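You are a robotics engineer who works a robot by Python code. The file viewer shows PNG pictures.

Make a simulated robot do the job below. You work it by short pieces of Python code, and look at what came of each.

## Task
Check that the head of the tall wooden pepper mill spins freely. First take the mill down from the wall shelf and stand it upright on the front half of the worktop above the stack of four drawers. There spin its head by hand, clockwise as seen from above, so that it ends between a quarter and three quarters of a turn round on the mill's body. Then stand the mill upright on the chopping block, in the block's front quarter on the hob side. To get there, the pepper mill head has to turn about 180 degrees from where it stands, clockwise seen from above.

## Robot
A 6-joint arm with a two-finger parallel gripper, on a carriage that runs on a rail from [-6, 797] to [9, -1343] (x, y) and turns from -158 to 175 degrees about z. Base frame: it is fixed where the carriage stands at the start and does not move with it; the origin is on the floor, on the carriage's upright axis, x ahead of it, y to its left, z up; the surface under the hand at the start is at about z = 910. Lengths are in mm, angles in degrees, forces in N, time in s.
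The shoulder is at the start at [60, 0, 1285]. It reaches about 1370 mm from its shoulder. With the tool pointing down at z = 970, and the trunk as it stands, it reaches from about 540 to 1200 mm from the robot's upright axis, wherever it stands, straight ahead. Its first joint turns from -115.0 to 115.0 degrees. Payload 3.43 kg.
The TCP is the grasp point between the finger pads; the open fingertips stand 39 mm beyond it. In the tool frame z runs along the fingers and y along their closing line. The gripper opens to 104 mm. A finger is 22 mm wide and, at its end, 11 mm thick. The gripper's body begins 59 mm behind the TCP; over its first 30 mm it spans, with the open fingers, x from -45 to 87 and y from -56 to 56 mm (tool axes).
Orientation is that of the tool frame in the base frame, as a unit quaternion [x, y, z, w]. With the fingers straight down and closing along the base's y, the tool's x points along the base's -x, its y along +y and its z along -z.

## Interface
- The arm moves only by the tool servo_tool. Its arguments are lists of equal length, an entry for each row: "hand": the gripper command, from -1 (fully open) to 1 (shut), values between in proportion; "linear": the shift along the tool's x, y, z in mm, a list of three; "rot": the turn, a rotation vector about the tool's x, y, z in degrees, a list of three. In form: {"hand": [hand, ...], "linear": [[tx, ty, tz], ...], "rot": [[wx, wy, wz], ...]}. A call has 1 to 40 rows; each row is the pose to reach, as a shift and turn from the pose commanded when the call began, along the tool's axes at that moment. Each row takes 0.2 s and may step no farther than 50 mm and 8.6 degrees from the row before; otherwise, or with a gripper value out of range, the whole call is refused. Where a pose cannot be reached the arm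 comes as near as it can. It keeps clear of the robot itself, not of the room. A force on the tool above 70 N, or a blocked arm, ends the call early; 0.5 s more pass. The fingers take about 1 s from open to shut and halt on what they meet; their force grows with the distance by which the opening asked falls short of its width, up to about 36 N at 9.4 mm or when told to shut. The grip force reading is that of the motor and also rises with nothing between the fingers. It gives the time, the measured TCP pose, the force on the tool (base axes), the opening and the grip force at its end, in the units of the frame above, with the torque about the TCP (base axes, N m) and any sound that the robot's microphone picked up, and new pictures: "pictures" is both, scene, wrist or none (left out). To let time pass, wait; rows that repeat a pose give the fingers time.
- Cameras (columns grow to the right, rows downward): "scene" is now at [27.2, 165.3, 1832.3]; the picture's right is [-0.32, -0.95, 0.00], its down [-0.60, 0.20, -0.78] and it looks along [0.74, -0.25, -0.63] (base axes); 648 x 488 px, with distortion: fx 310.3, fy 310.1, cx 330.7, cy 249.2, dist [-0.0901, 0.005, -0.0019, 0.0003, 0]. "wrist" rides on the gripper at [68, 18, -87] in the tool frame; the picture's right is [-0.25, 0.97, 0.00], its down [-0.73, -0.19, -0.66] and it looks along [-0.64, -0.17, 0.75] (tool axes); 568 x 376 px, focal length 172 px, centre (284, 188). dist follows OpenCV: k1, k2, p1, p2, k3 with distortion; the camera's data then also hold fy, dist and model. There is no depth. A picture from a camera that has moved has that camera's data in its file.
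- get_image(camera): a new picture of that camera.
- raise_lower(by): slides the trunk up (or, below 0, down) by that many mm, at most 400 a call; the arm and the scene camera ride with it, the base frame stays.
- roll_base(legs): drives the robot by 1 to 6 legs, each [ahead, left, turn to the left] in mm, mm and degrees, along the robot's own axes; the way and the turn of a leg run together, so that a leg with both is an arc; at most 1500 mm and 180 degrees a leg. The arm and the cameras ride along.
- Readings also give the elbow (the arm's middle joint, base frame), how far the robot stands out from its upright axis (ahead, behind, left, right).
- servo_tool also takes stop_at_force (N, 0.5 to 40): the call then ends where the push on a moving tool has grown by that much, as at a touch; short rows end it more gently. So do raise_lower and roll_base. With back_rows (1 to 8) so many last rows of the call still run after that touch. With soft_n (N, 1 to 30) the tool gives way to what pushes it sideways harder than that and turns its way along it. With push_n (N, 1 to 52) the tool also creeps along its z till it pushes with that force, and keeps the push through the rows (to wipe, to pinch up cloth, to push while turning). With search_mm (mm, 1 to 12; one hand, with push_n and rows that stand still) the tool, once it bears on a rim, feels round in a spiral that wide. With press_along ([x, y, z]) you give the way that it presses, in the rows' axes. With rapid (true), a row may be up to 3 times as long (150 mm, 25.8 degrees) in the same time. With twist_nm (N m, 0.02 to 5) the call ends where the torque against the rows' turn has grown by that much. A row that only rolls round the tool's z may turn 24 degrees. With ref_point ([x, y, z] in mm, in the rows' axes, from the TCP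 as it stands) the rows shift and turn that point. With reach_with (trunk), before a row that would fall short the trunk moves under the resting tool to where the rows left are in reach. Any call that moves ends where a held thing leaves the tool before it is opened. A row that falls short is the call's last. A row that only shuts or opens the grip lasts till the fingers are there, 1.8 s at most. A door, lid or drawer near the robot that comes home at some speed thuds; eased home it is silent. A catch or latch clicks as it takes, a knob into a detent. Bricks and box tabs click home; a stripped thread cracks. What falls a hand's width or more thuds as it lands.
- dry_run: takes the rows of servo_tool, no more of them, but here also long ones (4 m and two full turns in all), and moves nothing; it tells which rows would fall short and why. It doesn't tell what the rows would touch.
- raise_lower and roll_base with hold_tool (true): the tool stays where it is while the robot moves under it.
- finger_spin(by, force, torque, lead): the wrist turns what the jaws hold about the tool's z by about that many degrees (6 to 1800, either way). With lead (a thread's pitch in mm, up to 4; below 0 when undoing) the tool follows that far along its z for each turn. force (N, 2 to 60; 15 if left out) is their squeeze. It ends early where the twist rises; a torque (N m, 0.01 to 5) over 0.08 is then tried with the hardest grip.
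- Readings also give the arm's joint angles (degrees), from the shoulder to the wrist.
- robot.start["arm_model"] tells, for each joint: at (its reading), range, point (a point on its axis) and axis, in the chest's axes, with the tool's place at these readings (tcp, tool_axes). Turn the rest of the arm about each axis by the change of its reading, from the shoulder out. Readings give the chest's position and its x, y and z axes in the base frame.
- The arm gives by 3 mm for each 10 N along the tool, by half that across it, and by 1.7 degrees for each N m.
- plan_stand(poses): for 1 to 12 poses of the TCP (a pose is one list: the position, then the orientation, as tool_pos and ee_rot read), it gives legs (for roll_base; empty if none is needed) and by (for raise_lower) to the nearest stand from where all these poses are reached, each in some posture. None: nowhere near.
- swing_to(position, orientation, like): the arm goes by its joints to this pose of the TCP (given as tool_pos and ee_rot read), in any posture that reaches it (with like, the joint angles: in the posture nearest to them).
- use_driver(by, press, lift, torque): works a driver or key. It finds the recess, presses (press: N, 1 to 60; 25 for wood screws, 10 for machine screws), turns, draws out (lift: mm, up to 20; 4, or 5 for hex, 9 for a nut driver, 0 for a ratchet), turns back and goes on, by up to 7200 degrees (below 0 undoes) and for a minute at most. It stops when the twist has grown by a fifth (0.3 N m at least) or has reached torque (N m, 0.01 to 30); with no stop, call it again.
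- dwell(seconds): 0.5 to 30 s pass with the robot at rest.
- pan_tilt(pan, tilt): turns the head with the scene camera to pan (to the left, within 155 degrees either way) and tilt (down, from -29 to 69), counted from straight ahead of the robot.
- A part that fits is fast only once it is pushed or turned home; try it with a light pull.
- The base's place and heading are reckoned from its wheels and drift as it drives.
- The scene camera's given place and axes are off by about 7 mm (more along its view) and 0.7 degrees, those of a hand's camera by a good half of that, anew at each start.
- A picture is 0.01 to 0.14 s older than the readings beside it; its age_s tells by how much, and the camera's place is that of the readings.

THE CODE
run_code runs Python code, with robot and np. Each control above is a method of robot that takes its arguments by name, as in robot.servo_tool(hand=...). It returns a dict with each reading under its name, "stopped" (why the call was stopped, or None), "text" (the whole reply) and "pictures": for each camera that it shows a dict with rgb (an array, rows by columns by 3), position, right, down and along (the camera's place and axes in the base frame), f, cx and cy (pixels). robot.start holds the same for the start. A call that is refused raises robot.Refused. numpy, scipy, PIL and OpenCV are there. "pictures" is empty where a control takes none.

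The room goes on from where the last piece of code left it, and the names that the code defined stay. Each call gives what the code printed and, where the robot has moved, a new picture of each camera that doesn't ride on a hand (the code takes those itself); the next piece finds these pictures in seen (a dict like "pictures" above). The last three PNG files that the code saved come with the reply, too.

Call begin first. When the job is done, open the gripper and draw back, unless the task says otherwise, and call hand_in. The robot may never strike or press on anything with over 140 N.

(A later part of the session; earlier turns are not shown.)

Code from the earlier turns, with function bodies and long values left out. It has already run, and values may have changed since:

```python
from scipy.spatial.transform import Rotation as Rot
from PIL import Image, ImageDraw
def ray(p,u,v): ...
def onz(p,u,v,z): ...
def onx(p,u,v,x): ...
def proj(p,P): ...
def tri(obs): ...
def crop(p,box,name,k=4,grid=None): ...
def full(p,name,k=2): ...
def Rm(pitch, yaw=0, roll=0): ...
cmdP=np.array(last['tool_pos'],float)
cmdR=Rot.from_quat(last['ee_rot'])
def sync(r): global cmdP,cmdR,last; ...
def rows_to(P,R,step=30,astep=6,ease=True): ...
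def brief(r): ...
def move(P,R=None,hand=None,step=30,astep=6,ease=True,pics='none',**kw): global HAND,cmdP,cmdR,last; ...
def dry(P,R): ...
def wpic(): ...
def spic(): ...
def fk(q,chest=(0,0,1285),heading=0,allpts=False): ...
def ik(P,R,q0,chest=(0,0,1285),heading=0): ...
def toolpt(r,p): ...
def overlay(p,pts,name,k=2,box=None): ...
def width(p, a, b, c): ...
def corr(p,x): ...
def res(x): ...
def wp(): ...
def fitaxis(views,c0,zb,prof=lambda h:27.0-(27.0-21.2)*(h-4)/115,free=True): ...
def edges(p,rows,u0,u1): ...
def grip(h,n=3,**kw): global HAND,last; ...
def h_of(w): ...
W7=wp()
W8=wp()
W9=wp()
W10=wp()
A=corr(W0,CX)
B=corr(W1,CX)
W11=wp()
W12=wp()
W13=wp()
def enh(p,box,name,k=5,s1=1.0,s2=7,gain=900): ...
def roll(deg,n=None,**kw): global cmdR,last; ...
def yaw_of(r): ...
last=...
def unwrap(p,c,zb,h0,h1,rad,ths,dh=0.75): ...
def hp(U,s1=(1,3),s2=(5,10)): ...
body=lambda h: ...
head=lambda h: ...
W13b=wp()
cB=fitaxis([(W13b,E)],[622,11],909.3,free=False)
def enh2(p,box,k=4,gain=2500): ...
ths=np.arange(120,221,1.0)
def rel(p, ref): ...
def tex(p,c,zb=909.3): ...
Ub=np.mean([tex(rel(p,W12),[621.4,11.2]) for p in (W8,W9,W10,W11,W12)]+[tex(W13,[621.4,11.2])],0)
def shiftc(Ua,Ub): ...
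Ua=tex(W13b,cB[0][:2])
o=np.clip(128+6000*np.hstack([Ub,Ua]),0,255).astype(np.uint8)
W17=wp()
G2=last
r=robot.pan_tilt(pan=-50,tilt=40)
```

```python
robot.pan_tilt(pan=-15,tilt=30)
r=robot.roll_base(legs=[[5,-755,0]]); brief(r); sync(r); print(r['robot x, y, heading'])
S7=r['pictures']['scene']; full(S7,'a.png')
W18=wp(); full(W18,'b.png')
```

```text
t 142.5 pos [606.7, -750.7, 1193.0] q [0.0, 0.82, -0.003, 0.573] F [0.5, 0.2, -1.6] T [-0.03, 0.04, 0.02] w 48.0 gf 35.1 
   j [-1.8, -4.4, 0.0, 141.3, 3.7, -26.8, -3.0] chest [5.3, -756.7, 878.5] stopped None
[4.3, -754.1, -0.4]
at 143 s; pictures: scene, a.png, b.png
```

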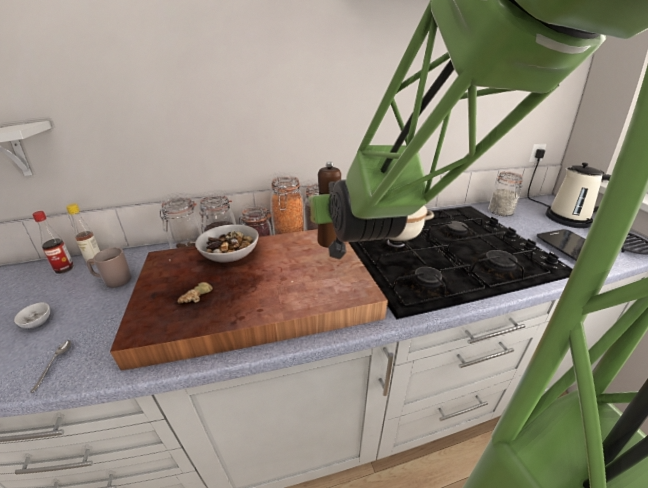

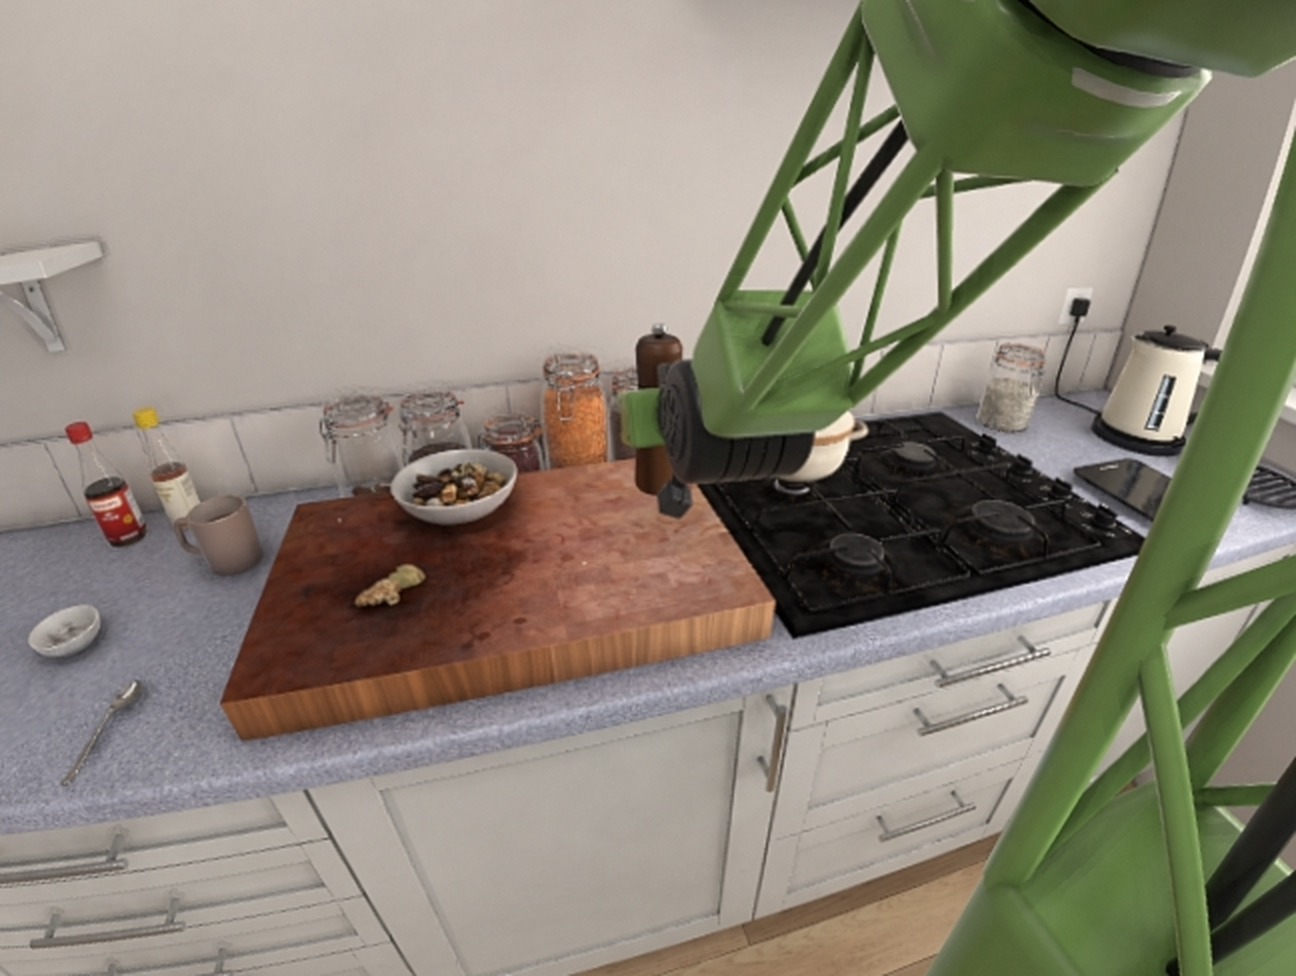

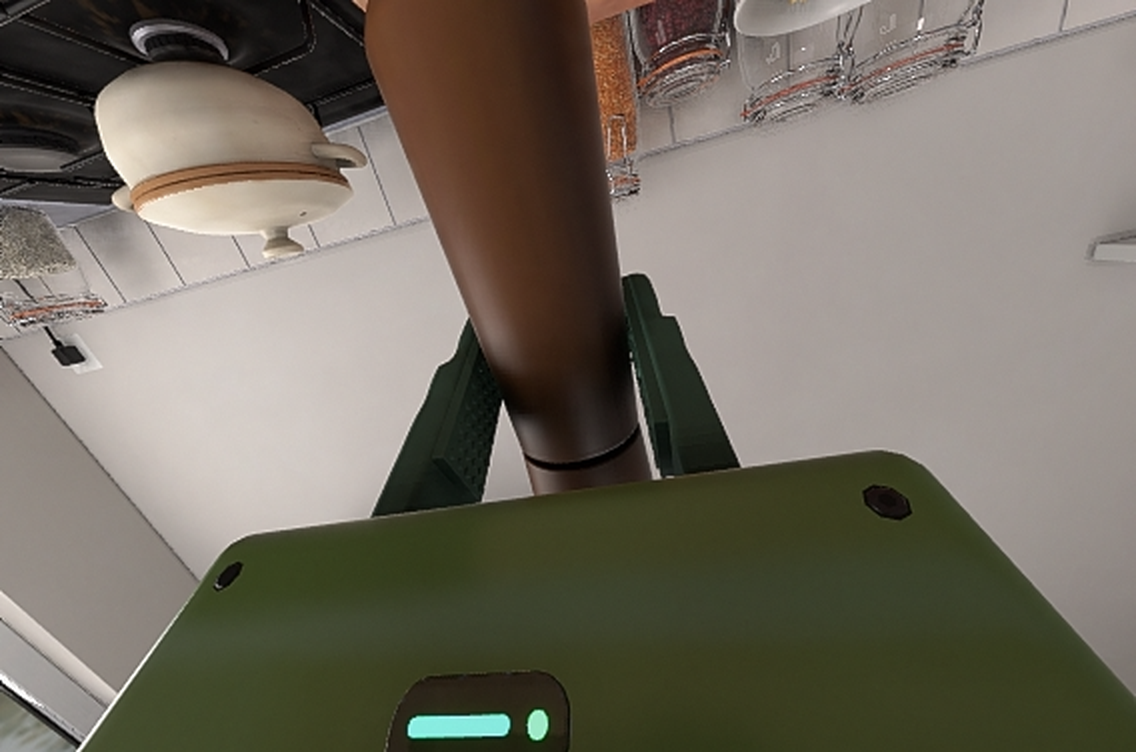

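```python
knob=np.array(last['tool_pos'])+[4.6,0,175-92.7]
off=proj(S7,knob)-np.array([329,164.3]); print('offset px',off)
for n,uv in dict(fl=(110.5,351),fr=(387,299.5),bl=(148.5,252)).items(): print(n,onz(S7,*(np.array(uv)+off),972))
q=dict(S7); q['cx']=S7['cx']-off[0]; q['cy']=S7['cy']-off[1]
overlay(q,[[606+27*np.cos(t),-750+27*np.sin(t),972] for t in np.arange(0,6.3,.4)]+[[x,y,972] for x in (530,730,930) for y in (-262,-560,-858)],'a.png',3,(80,140,440,400))
```

```text
offset px [5.  5.7]
fl [ 527.5 -283.5  972. ]
fr [ 536.4 -870.8  972. ]
bl [ 913.9 -280.9  972. ]
at 143 s; pictures: a.png
```

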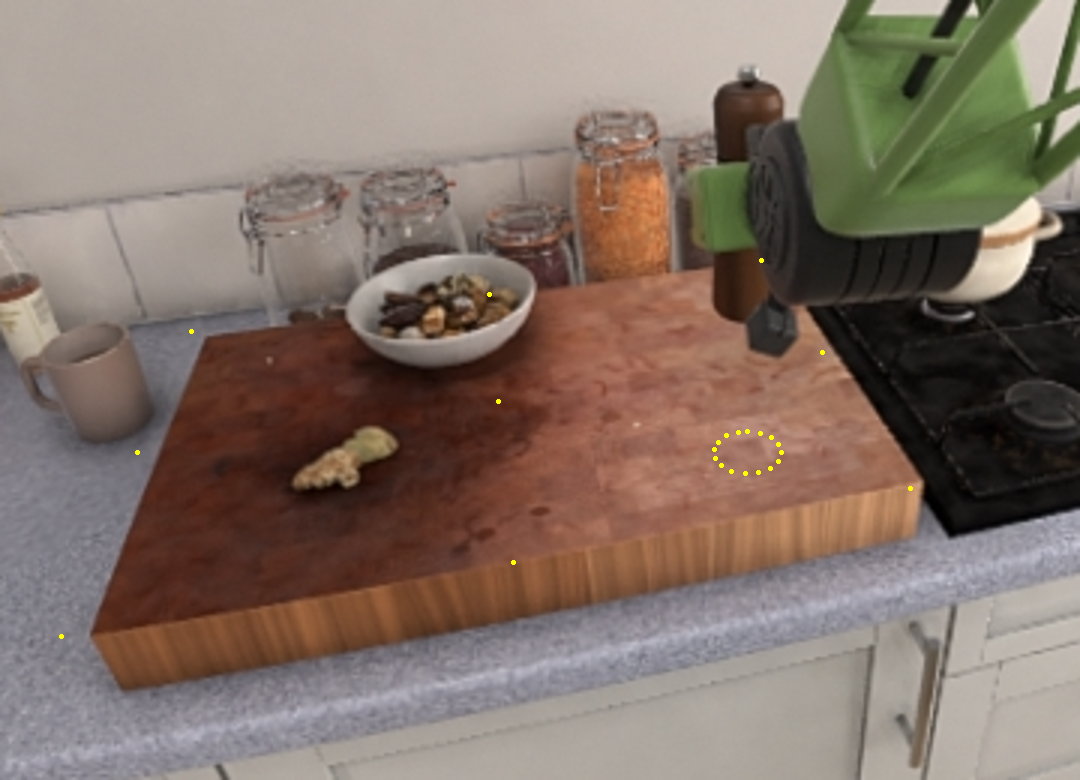

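```python
r=robot.raise_lower(by=-85,stop_at_force=5); brief(r); sync(r)
Rp=Rot.from_euler('z',-0.4,degrees=True)*Rot.from_quat(G2['ee_rot'])
d=dry([605,-750,1050],Rp); assert 'every row' in d['text']
move([605,-750,1088],Rp,step=8,stop_at_force=3)
if not last['stopped']: move([605,-750,1050],Rp,step=2,ease=False,stop_at_force=3)
r=robot.dwell(seconds=1); brief(r); last=r
W19=wp(); full(W19,'b.png')
```

```text
t 148.3 pos [607.9, -750.5, 1107.8] q [0.0, 0.82, -0.003, 0.573] F [0.1, -0.6, -0.5] T [-0.01, -0.02, -0.01] w 48.0 gf 35.4 
   j [-1.8, -4.3, 0.0, 141.4, 3.7, -27.1, -3.0] chest [5.7, -756.8, 796.0] stopped None
every row is in reach
t 149.6 pos [604.1, -750.2, 1087.5] q [0.0, 0.819, -0.003, 0.574] F [-0.4, -0.1, -0.9] T [-0.06, 0.01, -0.01] w 48.0 gf 34.9 
   j [-2.0, -3.0, 0.0, 143.6, 3.7, -30.5, -2.8] chest [5.6, -756.8, 796.0] stopped None
   | joints allow a turn about the tool's z of: [170.0, -170.0]
t 153.2 pos [604.5, -749.4, 1060.6] q [0.0, 0.819, -0.003, 0.574] F [-0.3, -0.1, -0.1] T [0.0, -0.01, 0.0] w 48.0 gf 35.4 
   j [-1.8, -0.7, 0.0, 146.1, 3.0, -35.4, -2.1] chest [5.6, -756.8, 796.0] stopped stopped in row 15: the force on the tool changed by as much as was asked; the commanded pose now lies on the row's line, as far along as the tool got
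   | joints allow a turn about the tool's z of: [170.0, -170.0]
   | stopped in row 15: the force on the tool changed by as much as was asked; the commanded pose now lies on the row's line, as far along as the tool got
t 154.2 pos [604.5, -749.4, 1060.6] q [0.0, 0.819, -0.003, 0.574] F [0.8, -0.3, 0.7] T [0.01, 0.02, -0.02] w 48.0 gf 35.3 
   j [-1.8, -0.7, 0.0, 146.1, 3.0, -35.4, -2.1] chest [5.6, -756.8, 796.0] stopped None
   | mean force: [0.06, -0.45, -0.04]
at 154 s; pictures: scene, b.png
```

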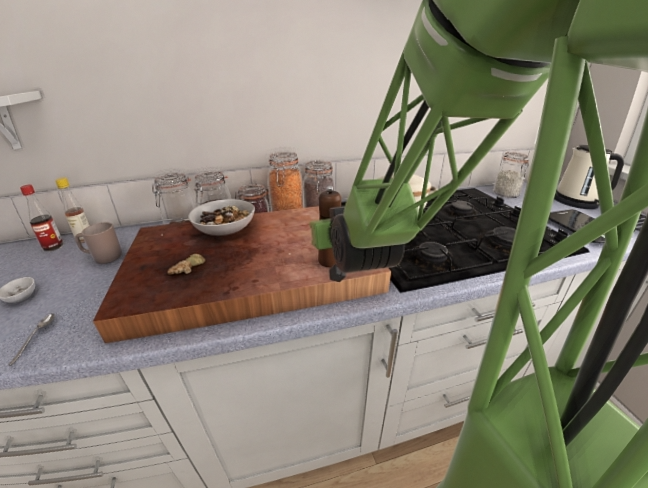

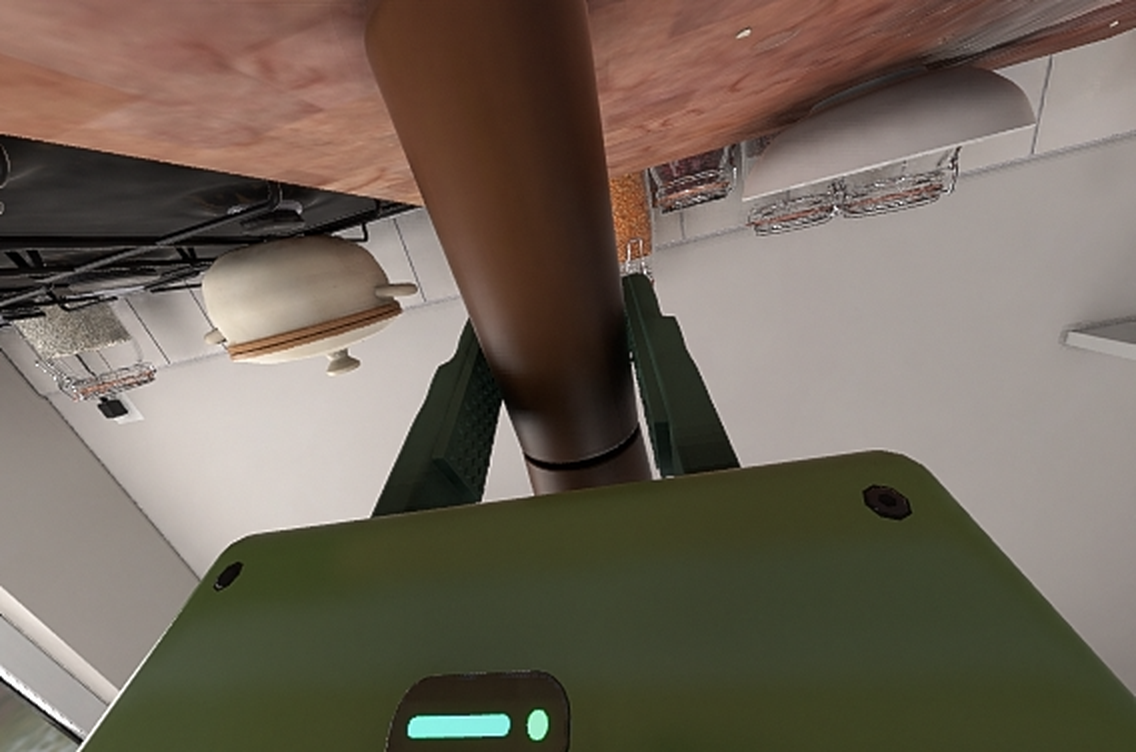

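```python
sync(last)
grip(h_of(54),4); grip(-1,3)
d=dry([578,-750,1110],cmdR); assert 'every row' in d['text']
move([578,-750,1110],step=15)
W20=wp(); full(W20,'a.png')
enh(W20,(190,0,330,220),'e3.png',4,0.8,3,2500)
im=Image.new('L',(1200,400))
for i,n in enumerate(('e1.png','e2.png','e3.png')): im.paste(Image.open(n).crop((160,480,560,880)),(400*i,0))
im.save('b.png')
r=robot.raise_lower(by=220); brief(r); sync(r)
full(spic(),'c.png')
```

```text
t 155.7 pos [604.6, -749.1, 1060.6] q [0.0, 0.819, -0.003, 0.574] F [0.1, 0.3, 0.1] T [0.0, 0.04, 0.02] w 53.5 gf 0.1 
   j [-1.9, -0.7, 0.0, 146.1, 3.1, -35.4, -2.2] chest [5.6, -756.8, 796.0] stopped None
   | mean force: [0.05, -0.25, 0.0]
   | joints allow a turn about the tool's z of: [170.0, -170.0]
t 157.0 pos [604.6, -749.1, 1060.6] q [0.0, 0.819, -0.003, 0.574] F [0.0, 0.1, -0.2] T [0.0, -0.03, -0.04] w 103.6 gf 0.0 
   j [-1.9, -0.7, 0.0, 146.1, 3.1, -35.4, -2.2] chest [5.6, -756.8, 796.0] stopped None
   | mean force: [0.01, 0.14, 0.08]
   | joints allow a turn about the tool's z of: [170.0, -170.0]
every row is in reach
t 158.7 pos [577.2, -750.5, 1110.1] q [0.0, 0.82, -0.003, 0.573] F [0.9, 0.2, 0.2] T [0.0, 0.0, -0.02] w 103.6 gf 0.1 
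   j [-1.8, -7.1, 0.0, 143.6, 3.8, -26.5, -3.1] chest [5.6, -756.8, 796.0] stopped None
   | joints allow a turn about the tool's z of: [170.0, -170.0]
t 161.9 pos [577.0, -751.8, 1330.4] q [0.0, 0.82, -0.003, 0.573] F [0.5, -0.6, -0.3] T [-0.02, -0.02, 0.02] w 103.6 gf 0.0 
   j [-1.8, -7.2, 0.0, 143.5, 3.8, -26.2, -3.1] chest [4.6, -756.8, 1013.8] stopped None
at 162 s; pictures: scene, e3.png, b.png, c.png
```

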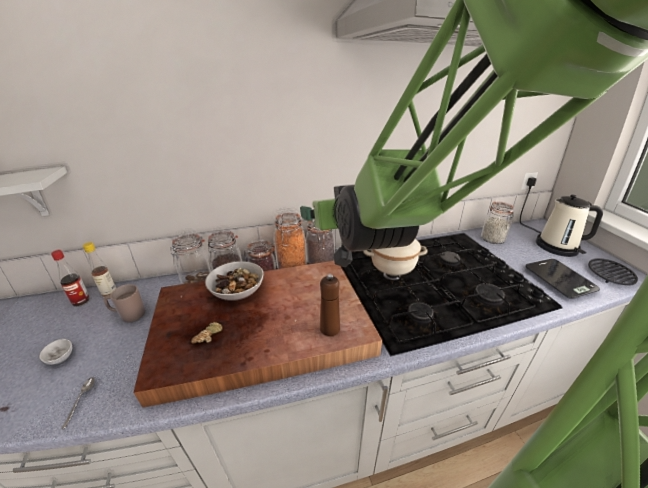

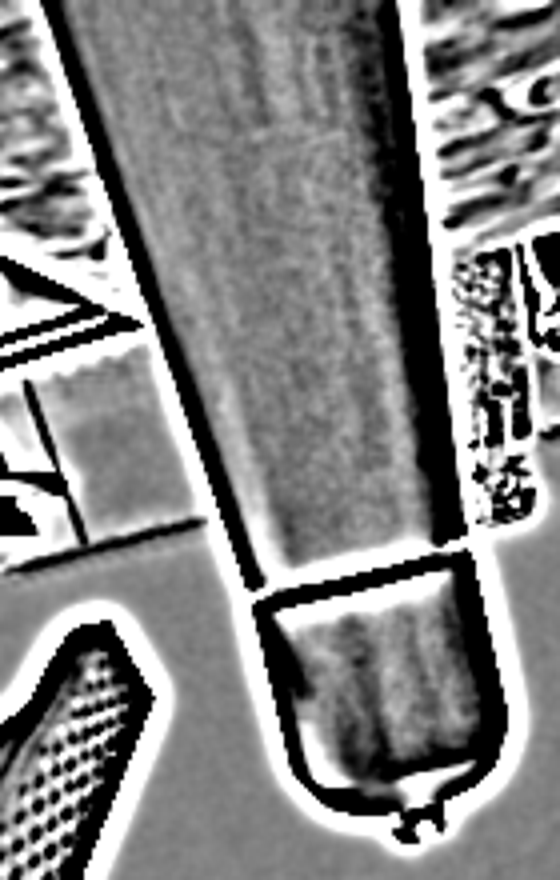

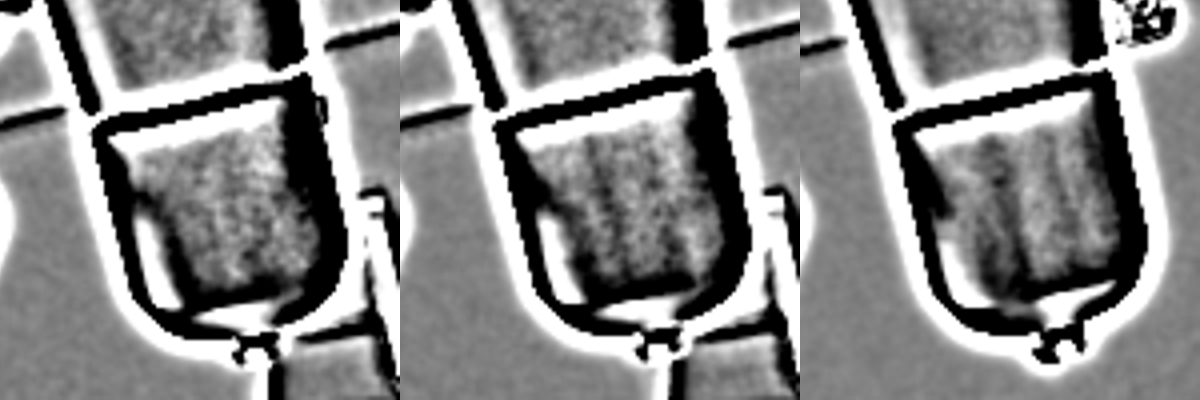

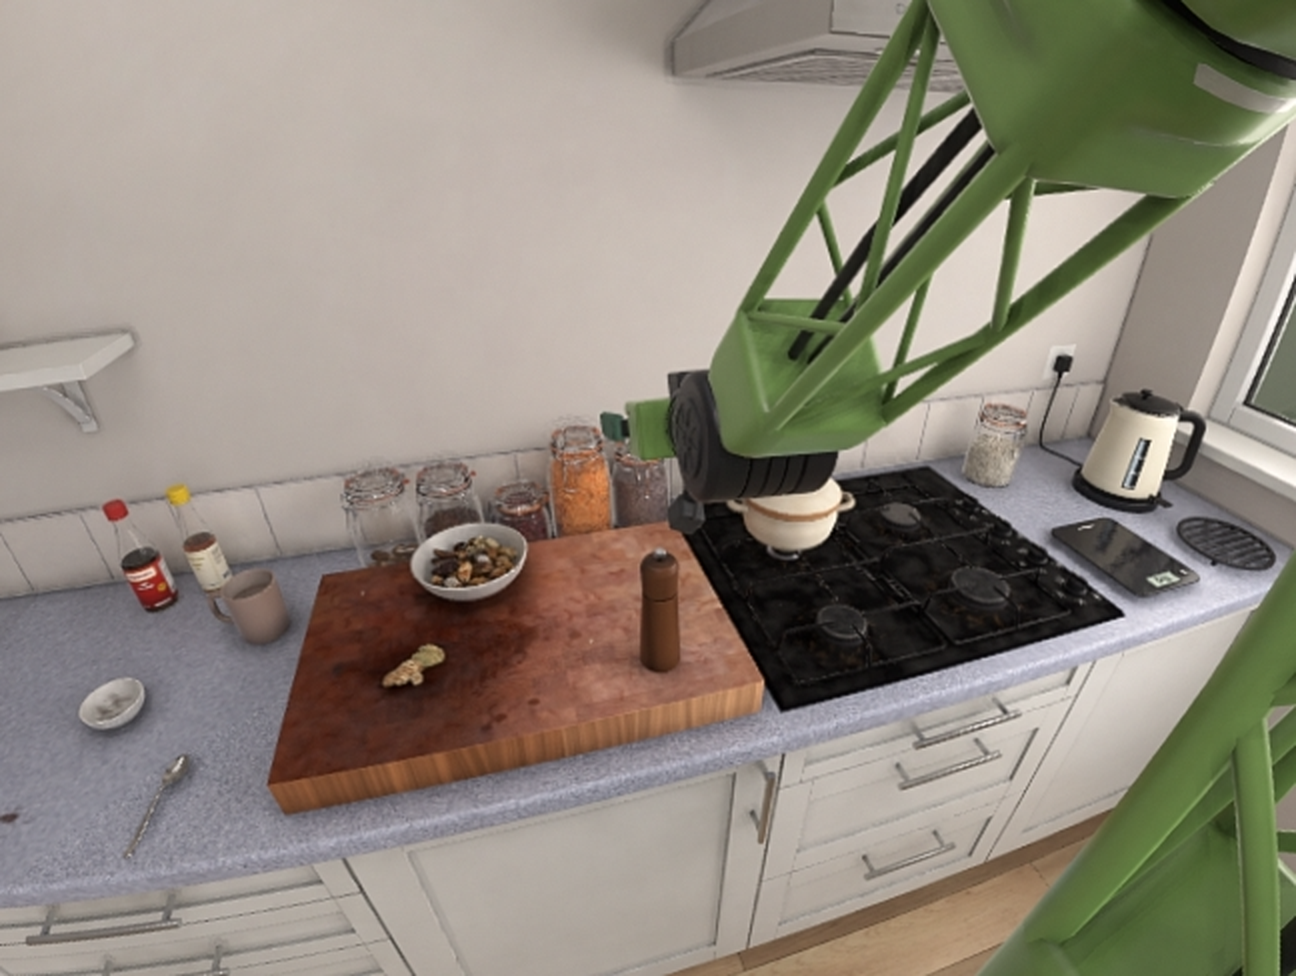

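```python
r=robot.pan_tilt(pan=30,tilt=28); full(r['pictures']['scene'],'a.png')
r=robot.dwell(seconds=2); brief(r)
r=robot.pan_tilt(pan=0,tilt=38)
```

```text
t 165.2 pos [577.8, -751.1, 1331.6] q [0.0, 0.819, -0.003, 0.574] F [0.2, 0.5, 0.3] T [0.0, 0.01, 0.0] w 103.6 gf 0.1 
   j [-1.8, -7.3, 0.0, 143.5, 3.8, -26.2, -3.1] chest [4.5, -756.8, 1013.8] stopped None
   | mean force: [0.03, 0.07, -0.21]
at 166 s; pictures: scene, a.png
```

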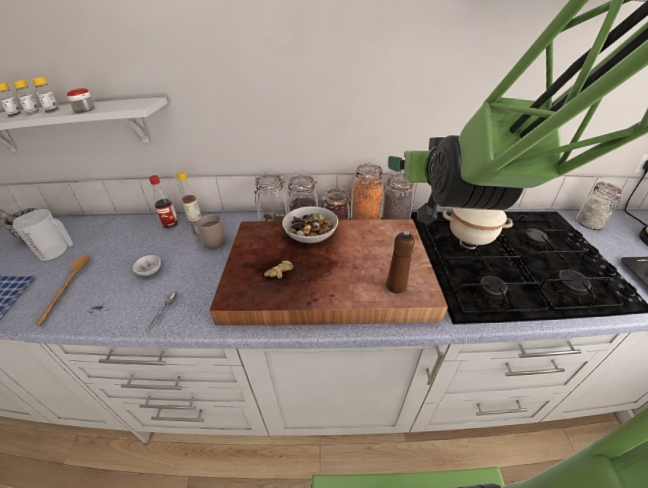

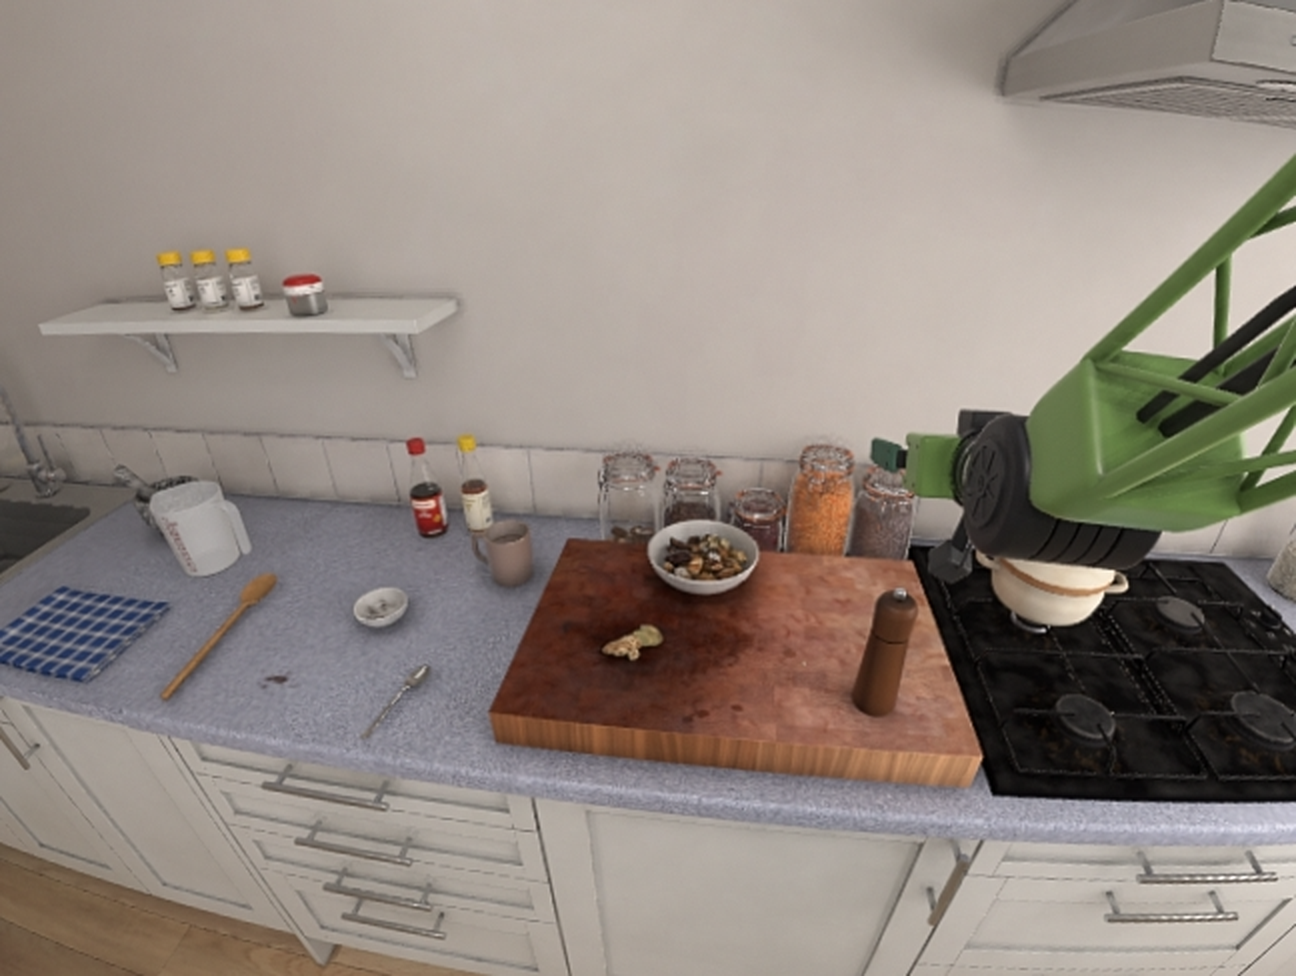

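Request:
hand_in()

```text
Handed in.
```

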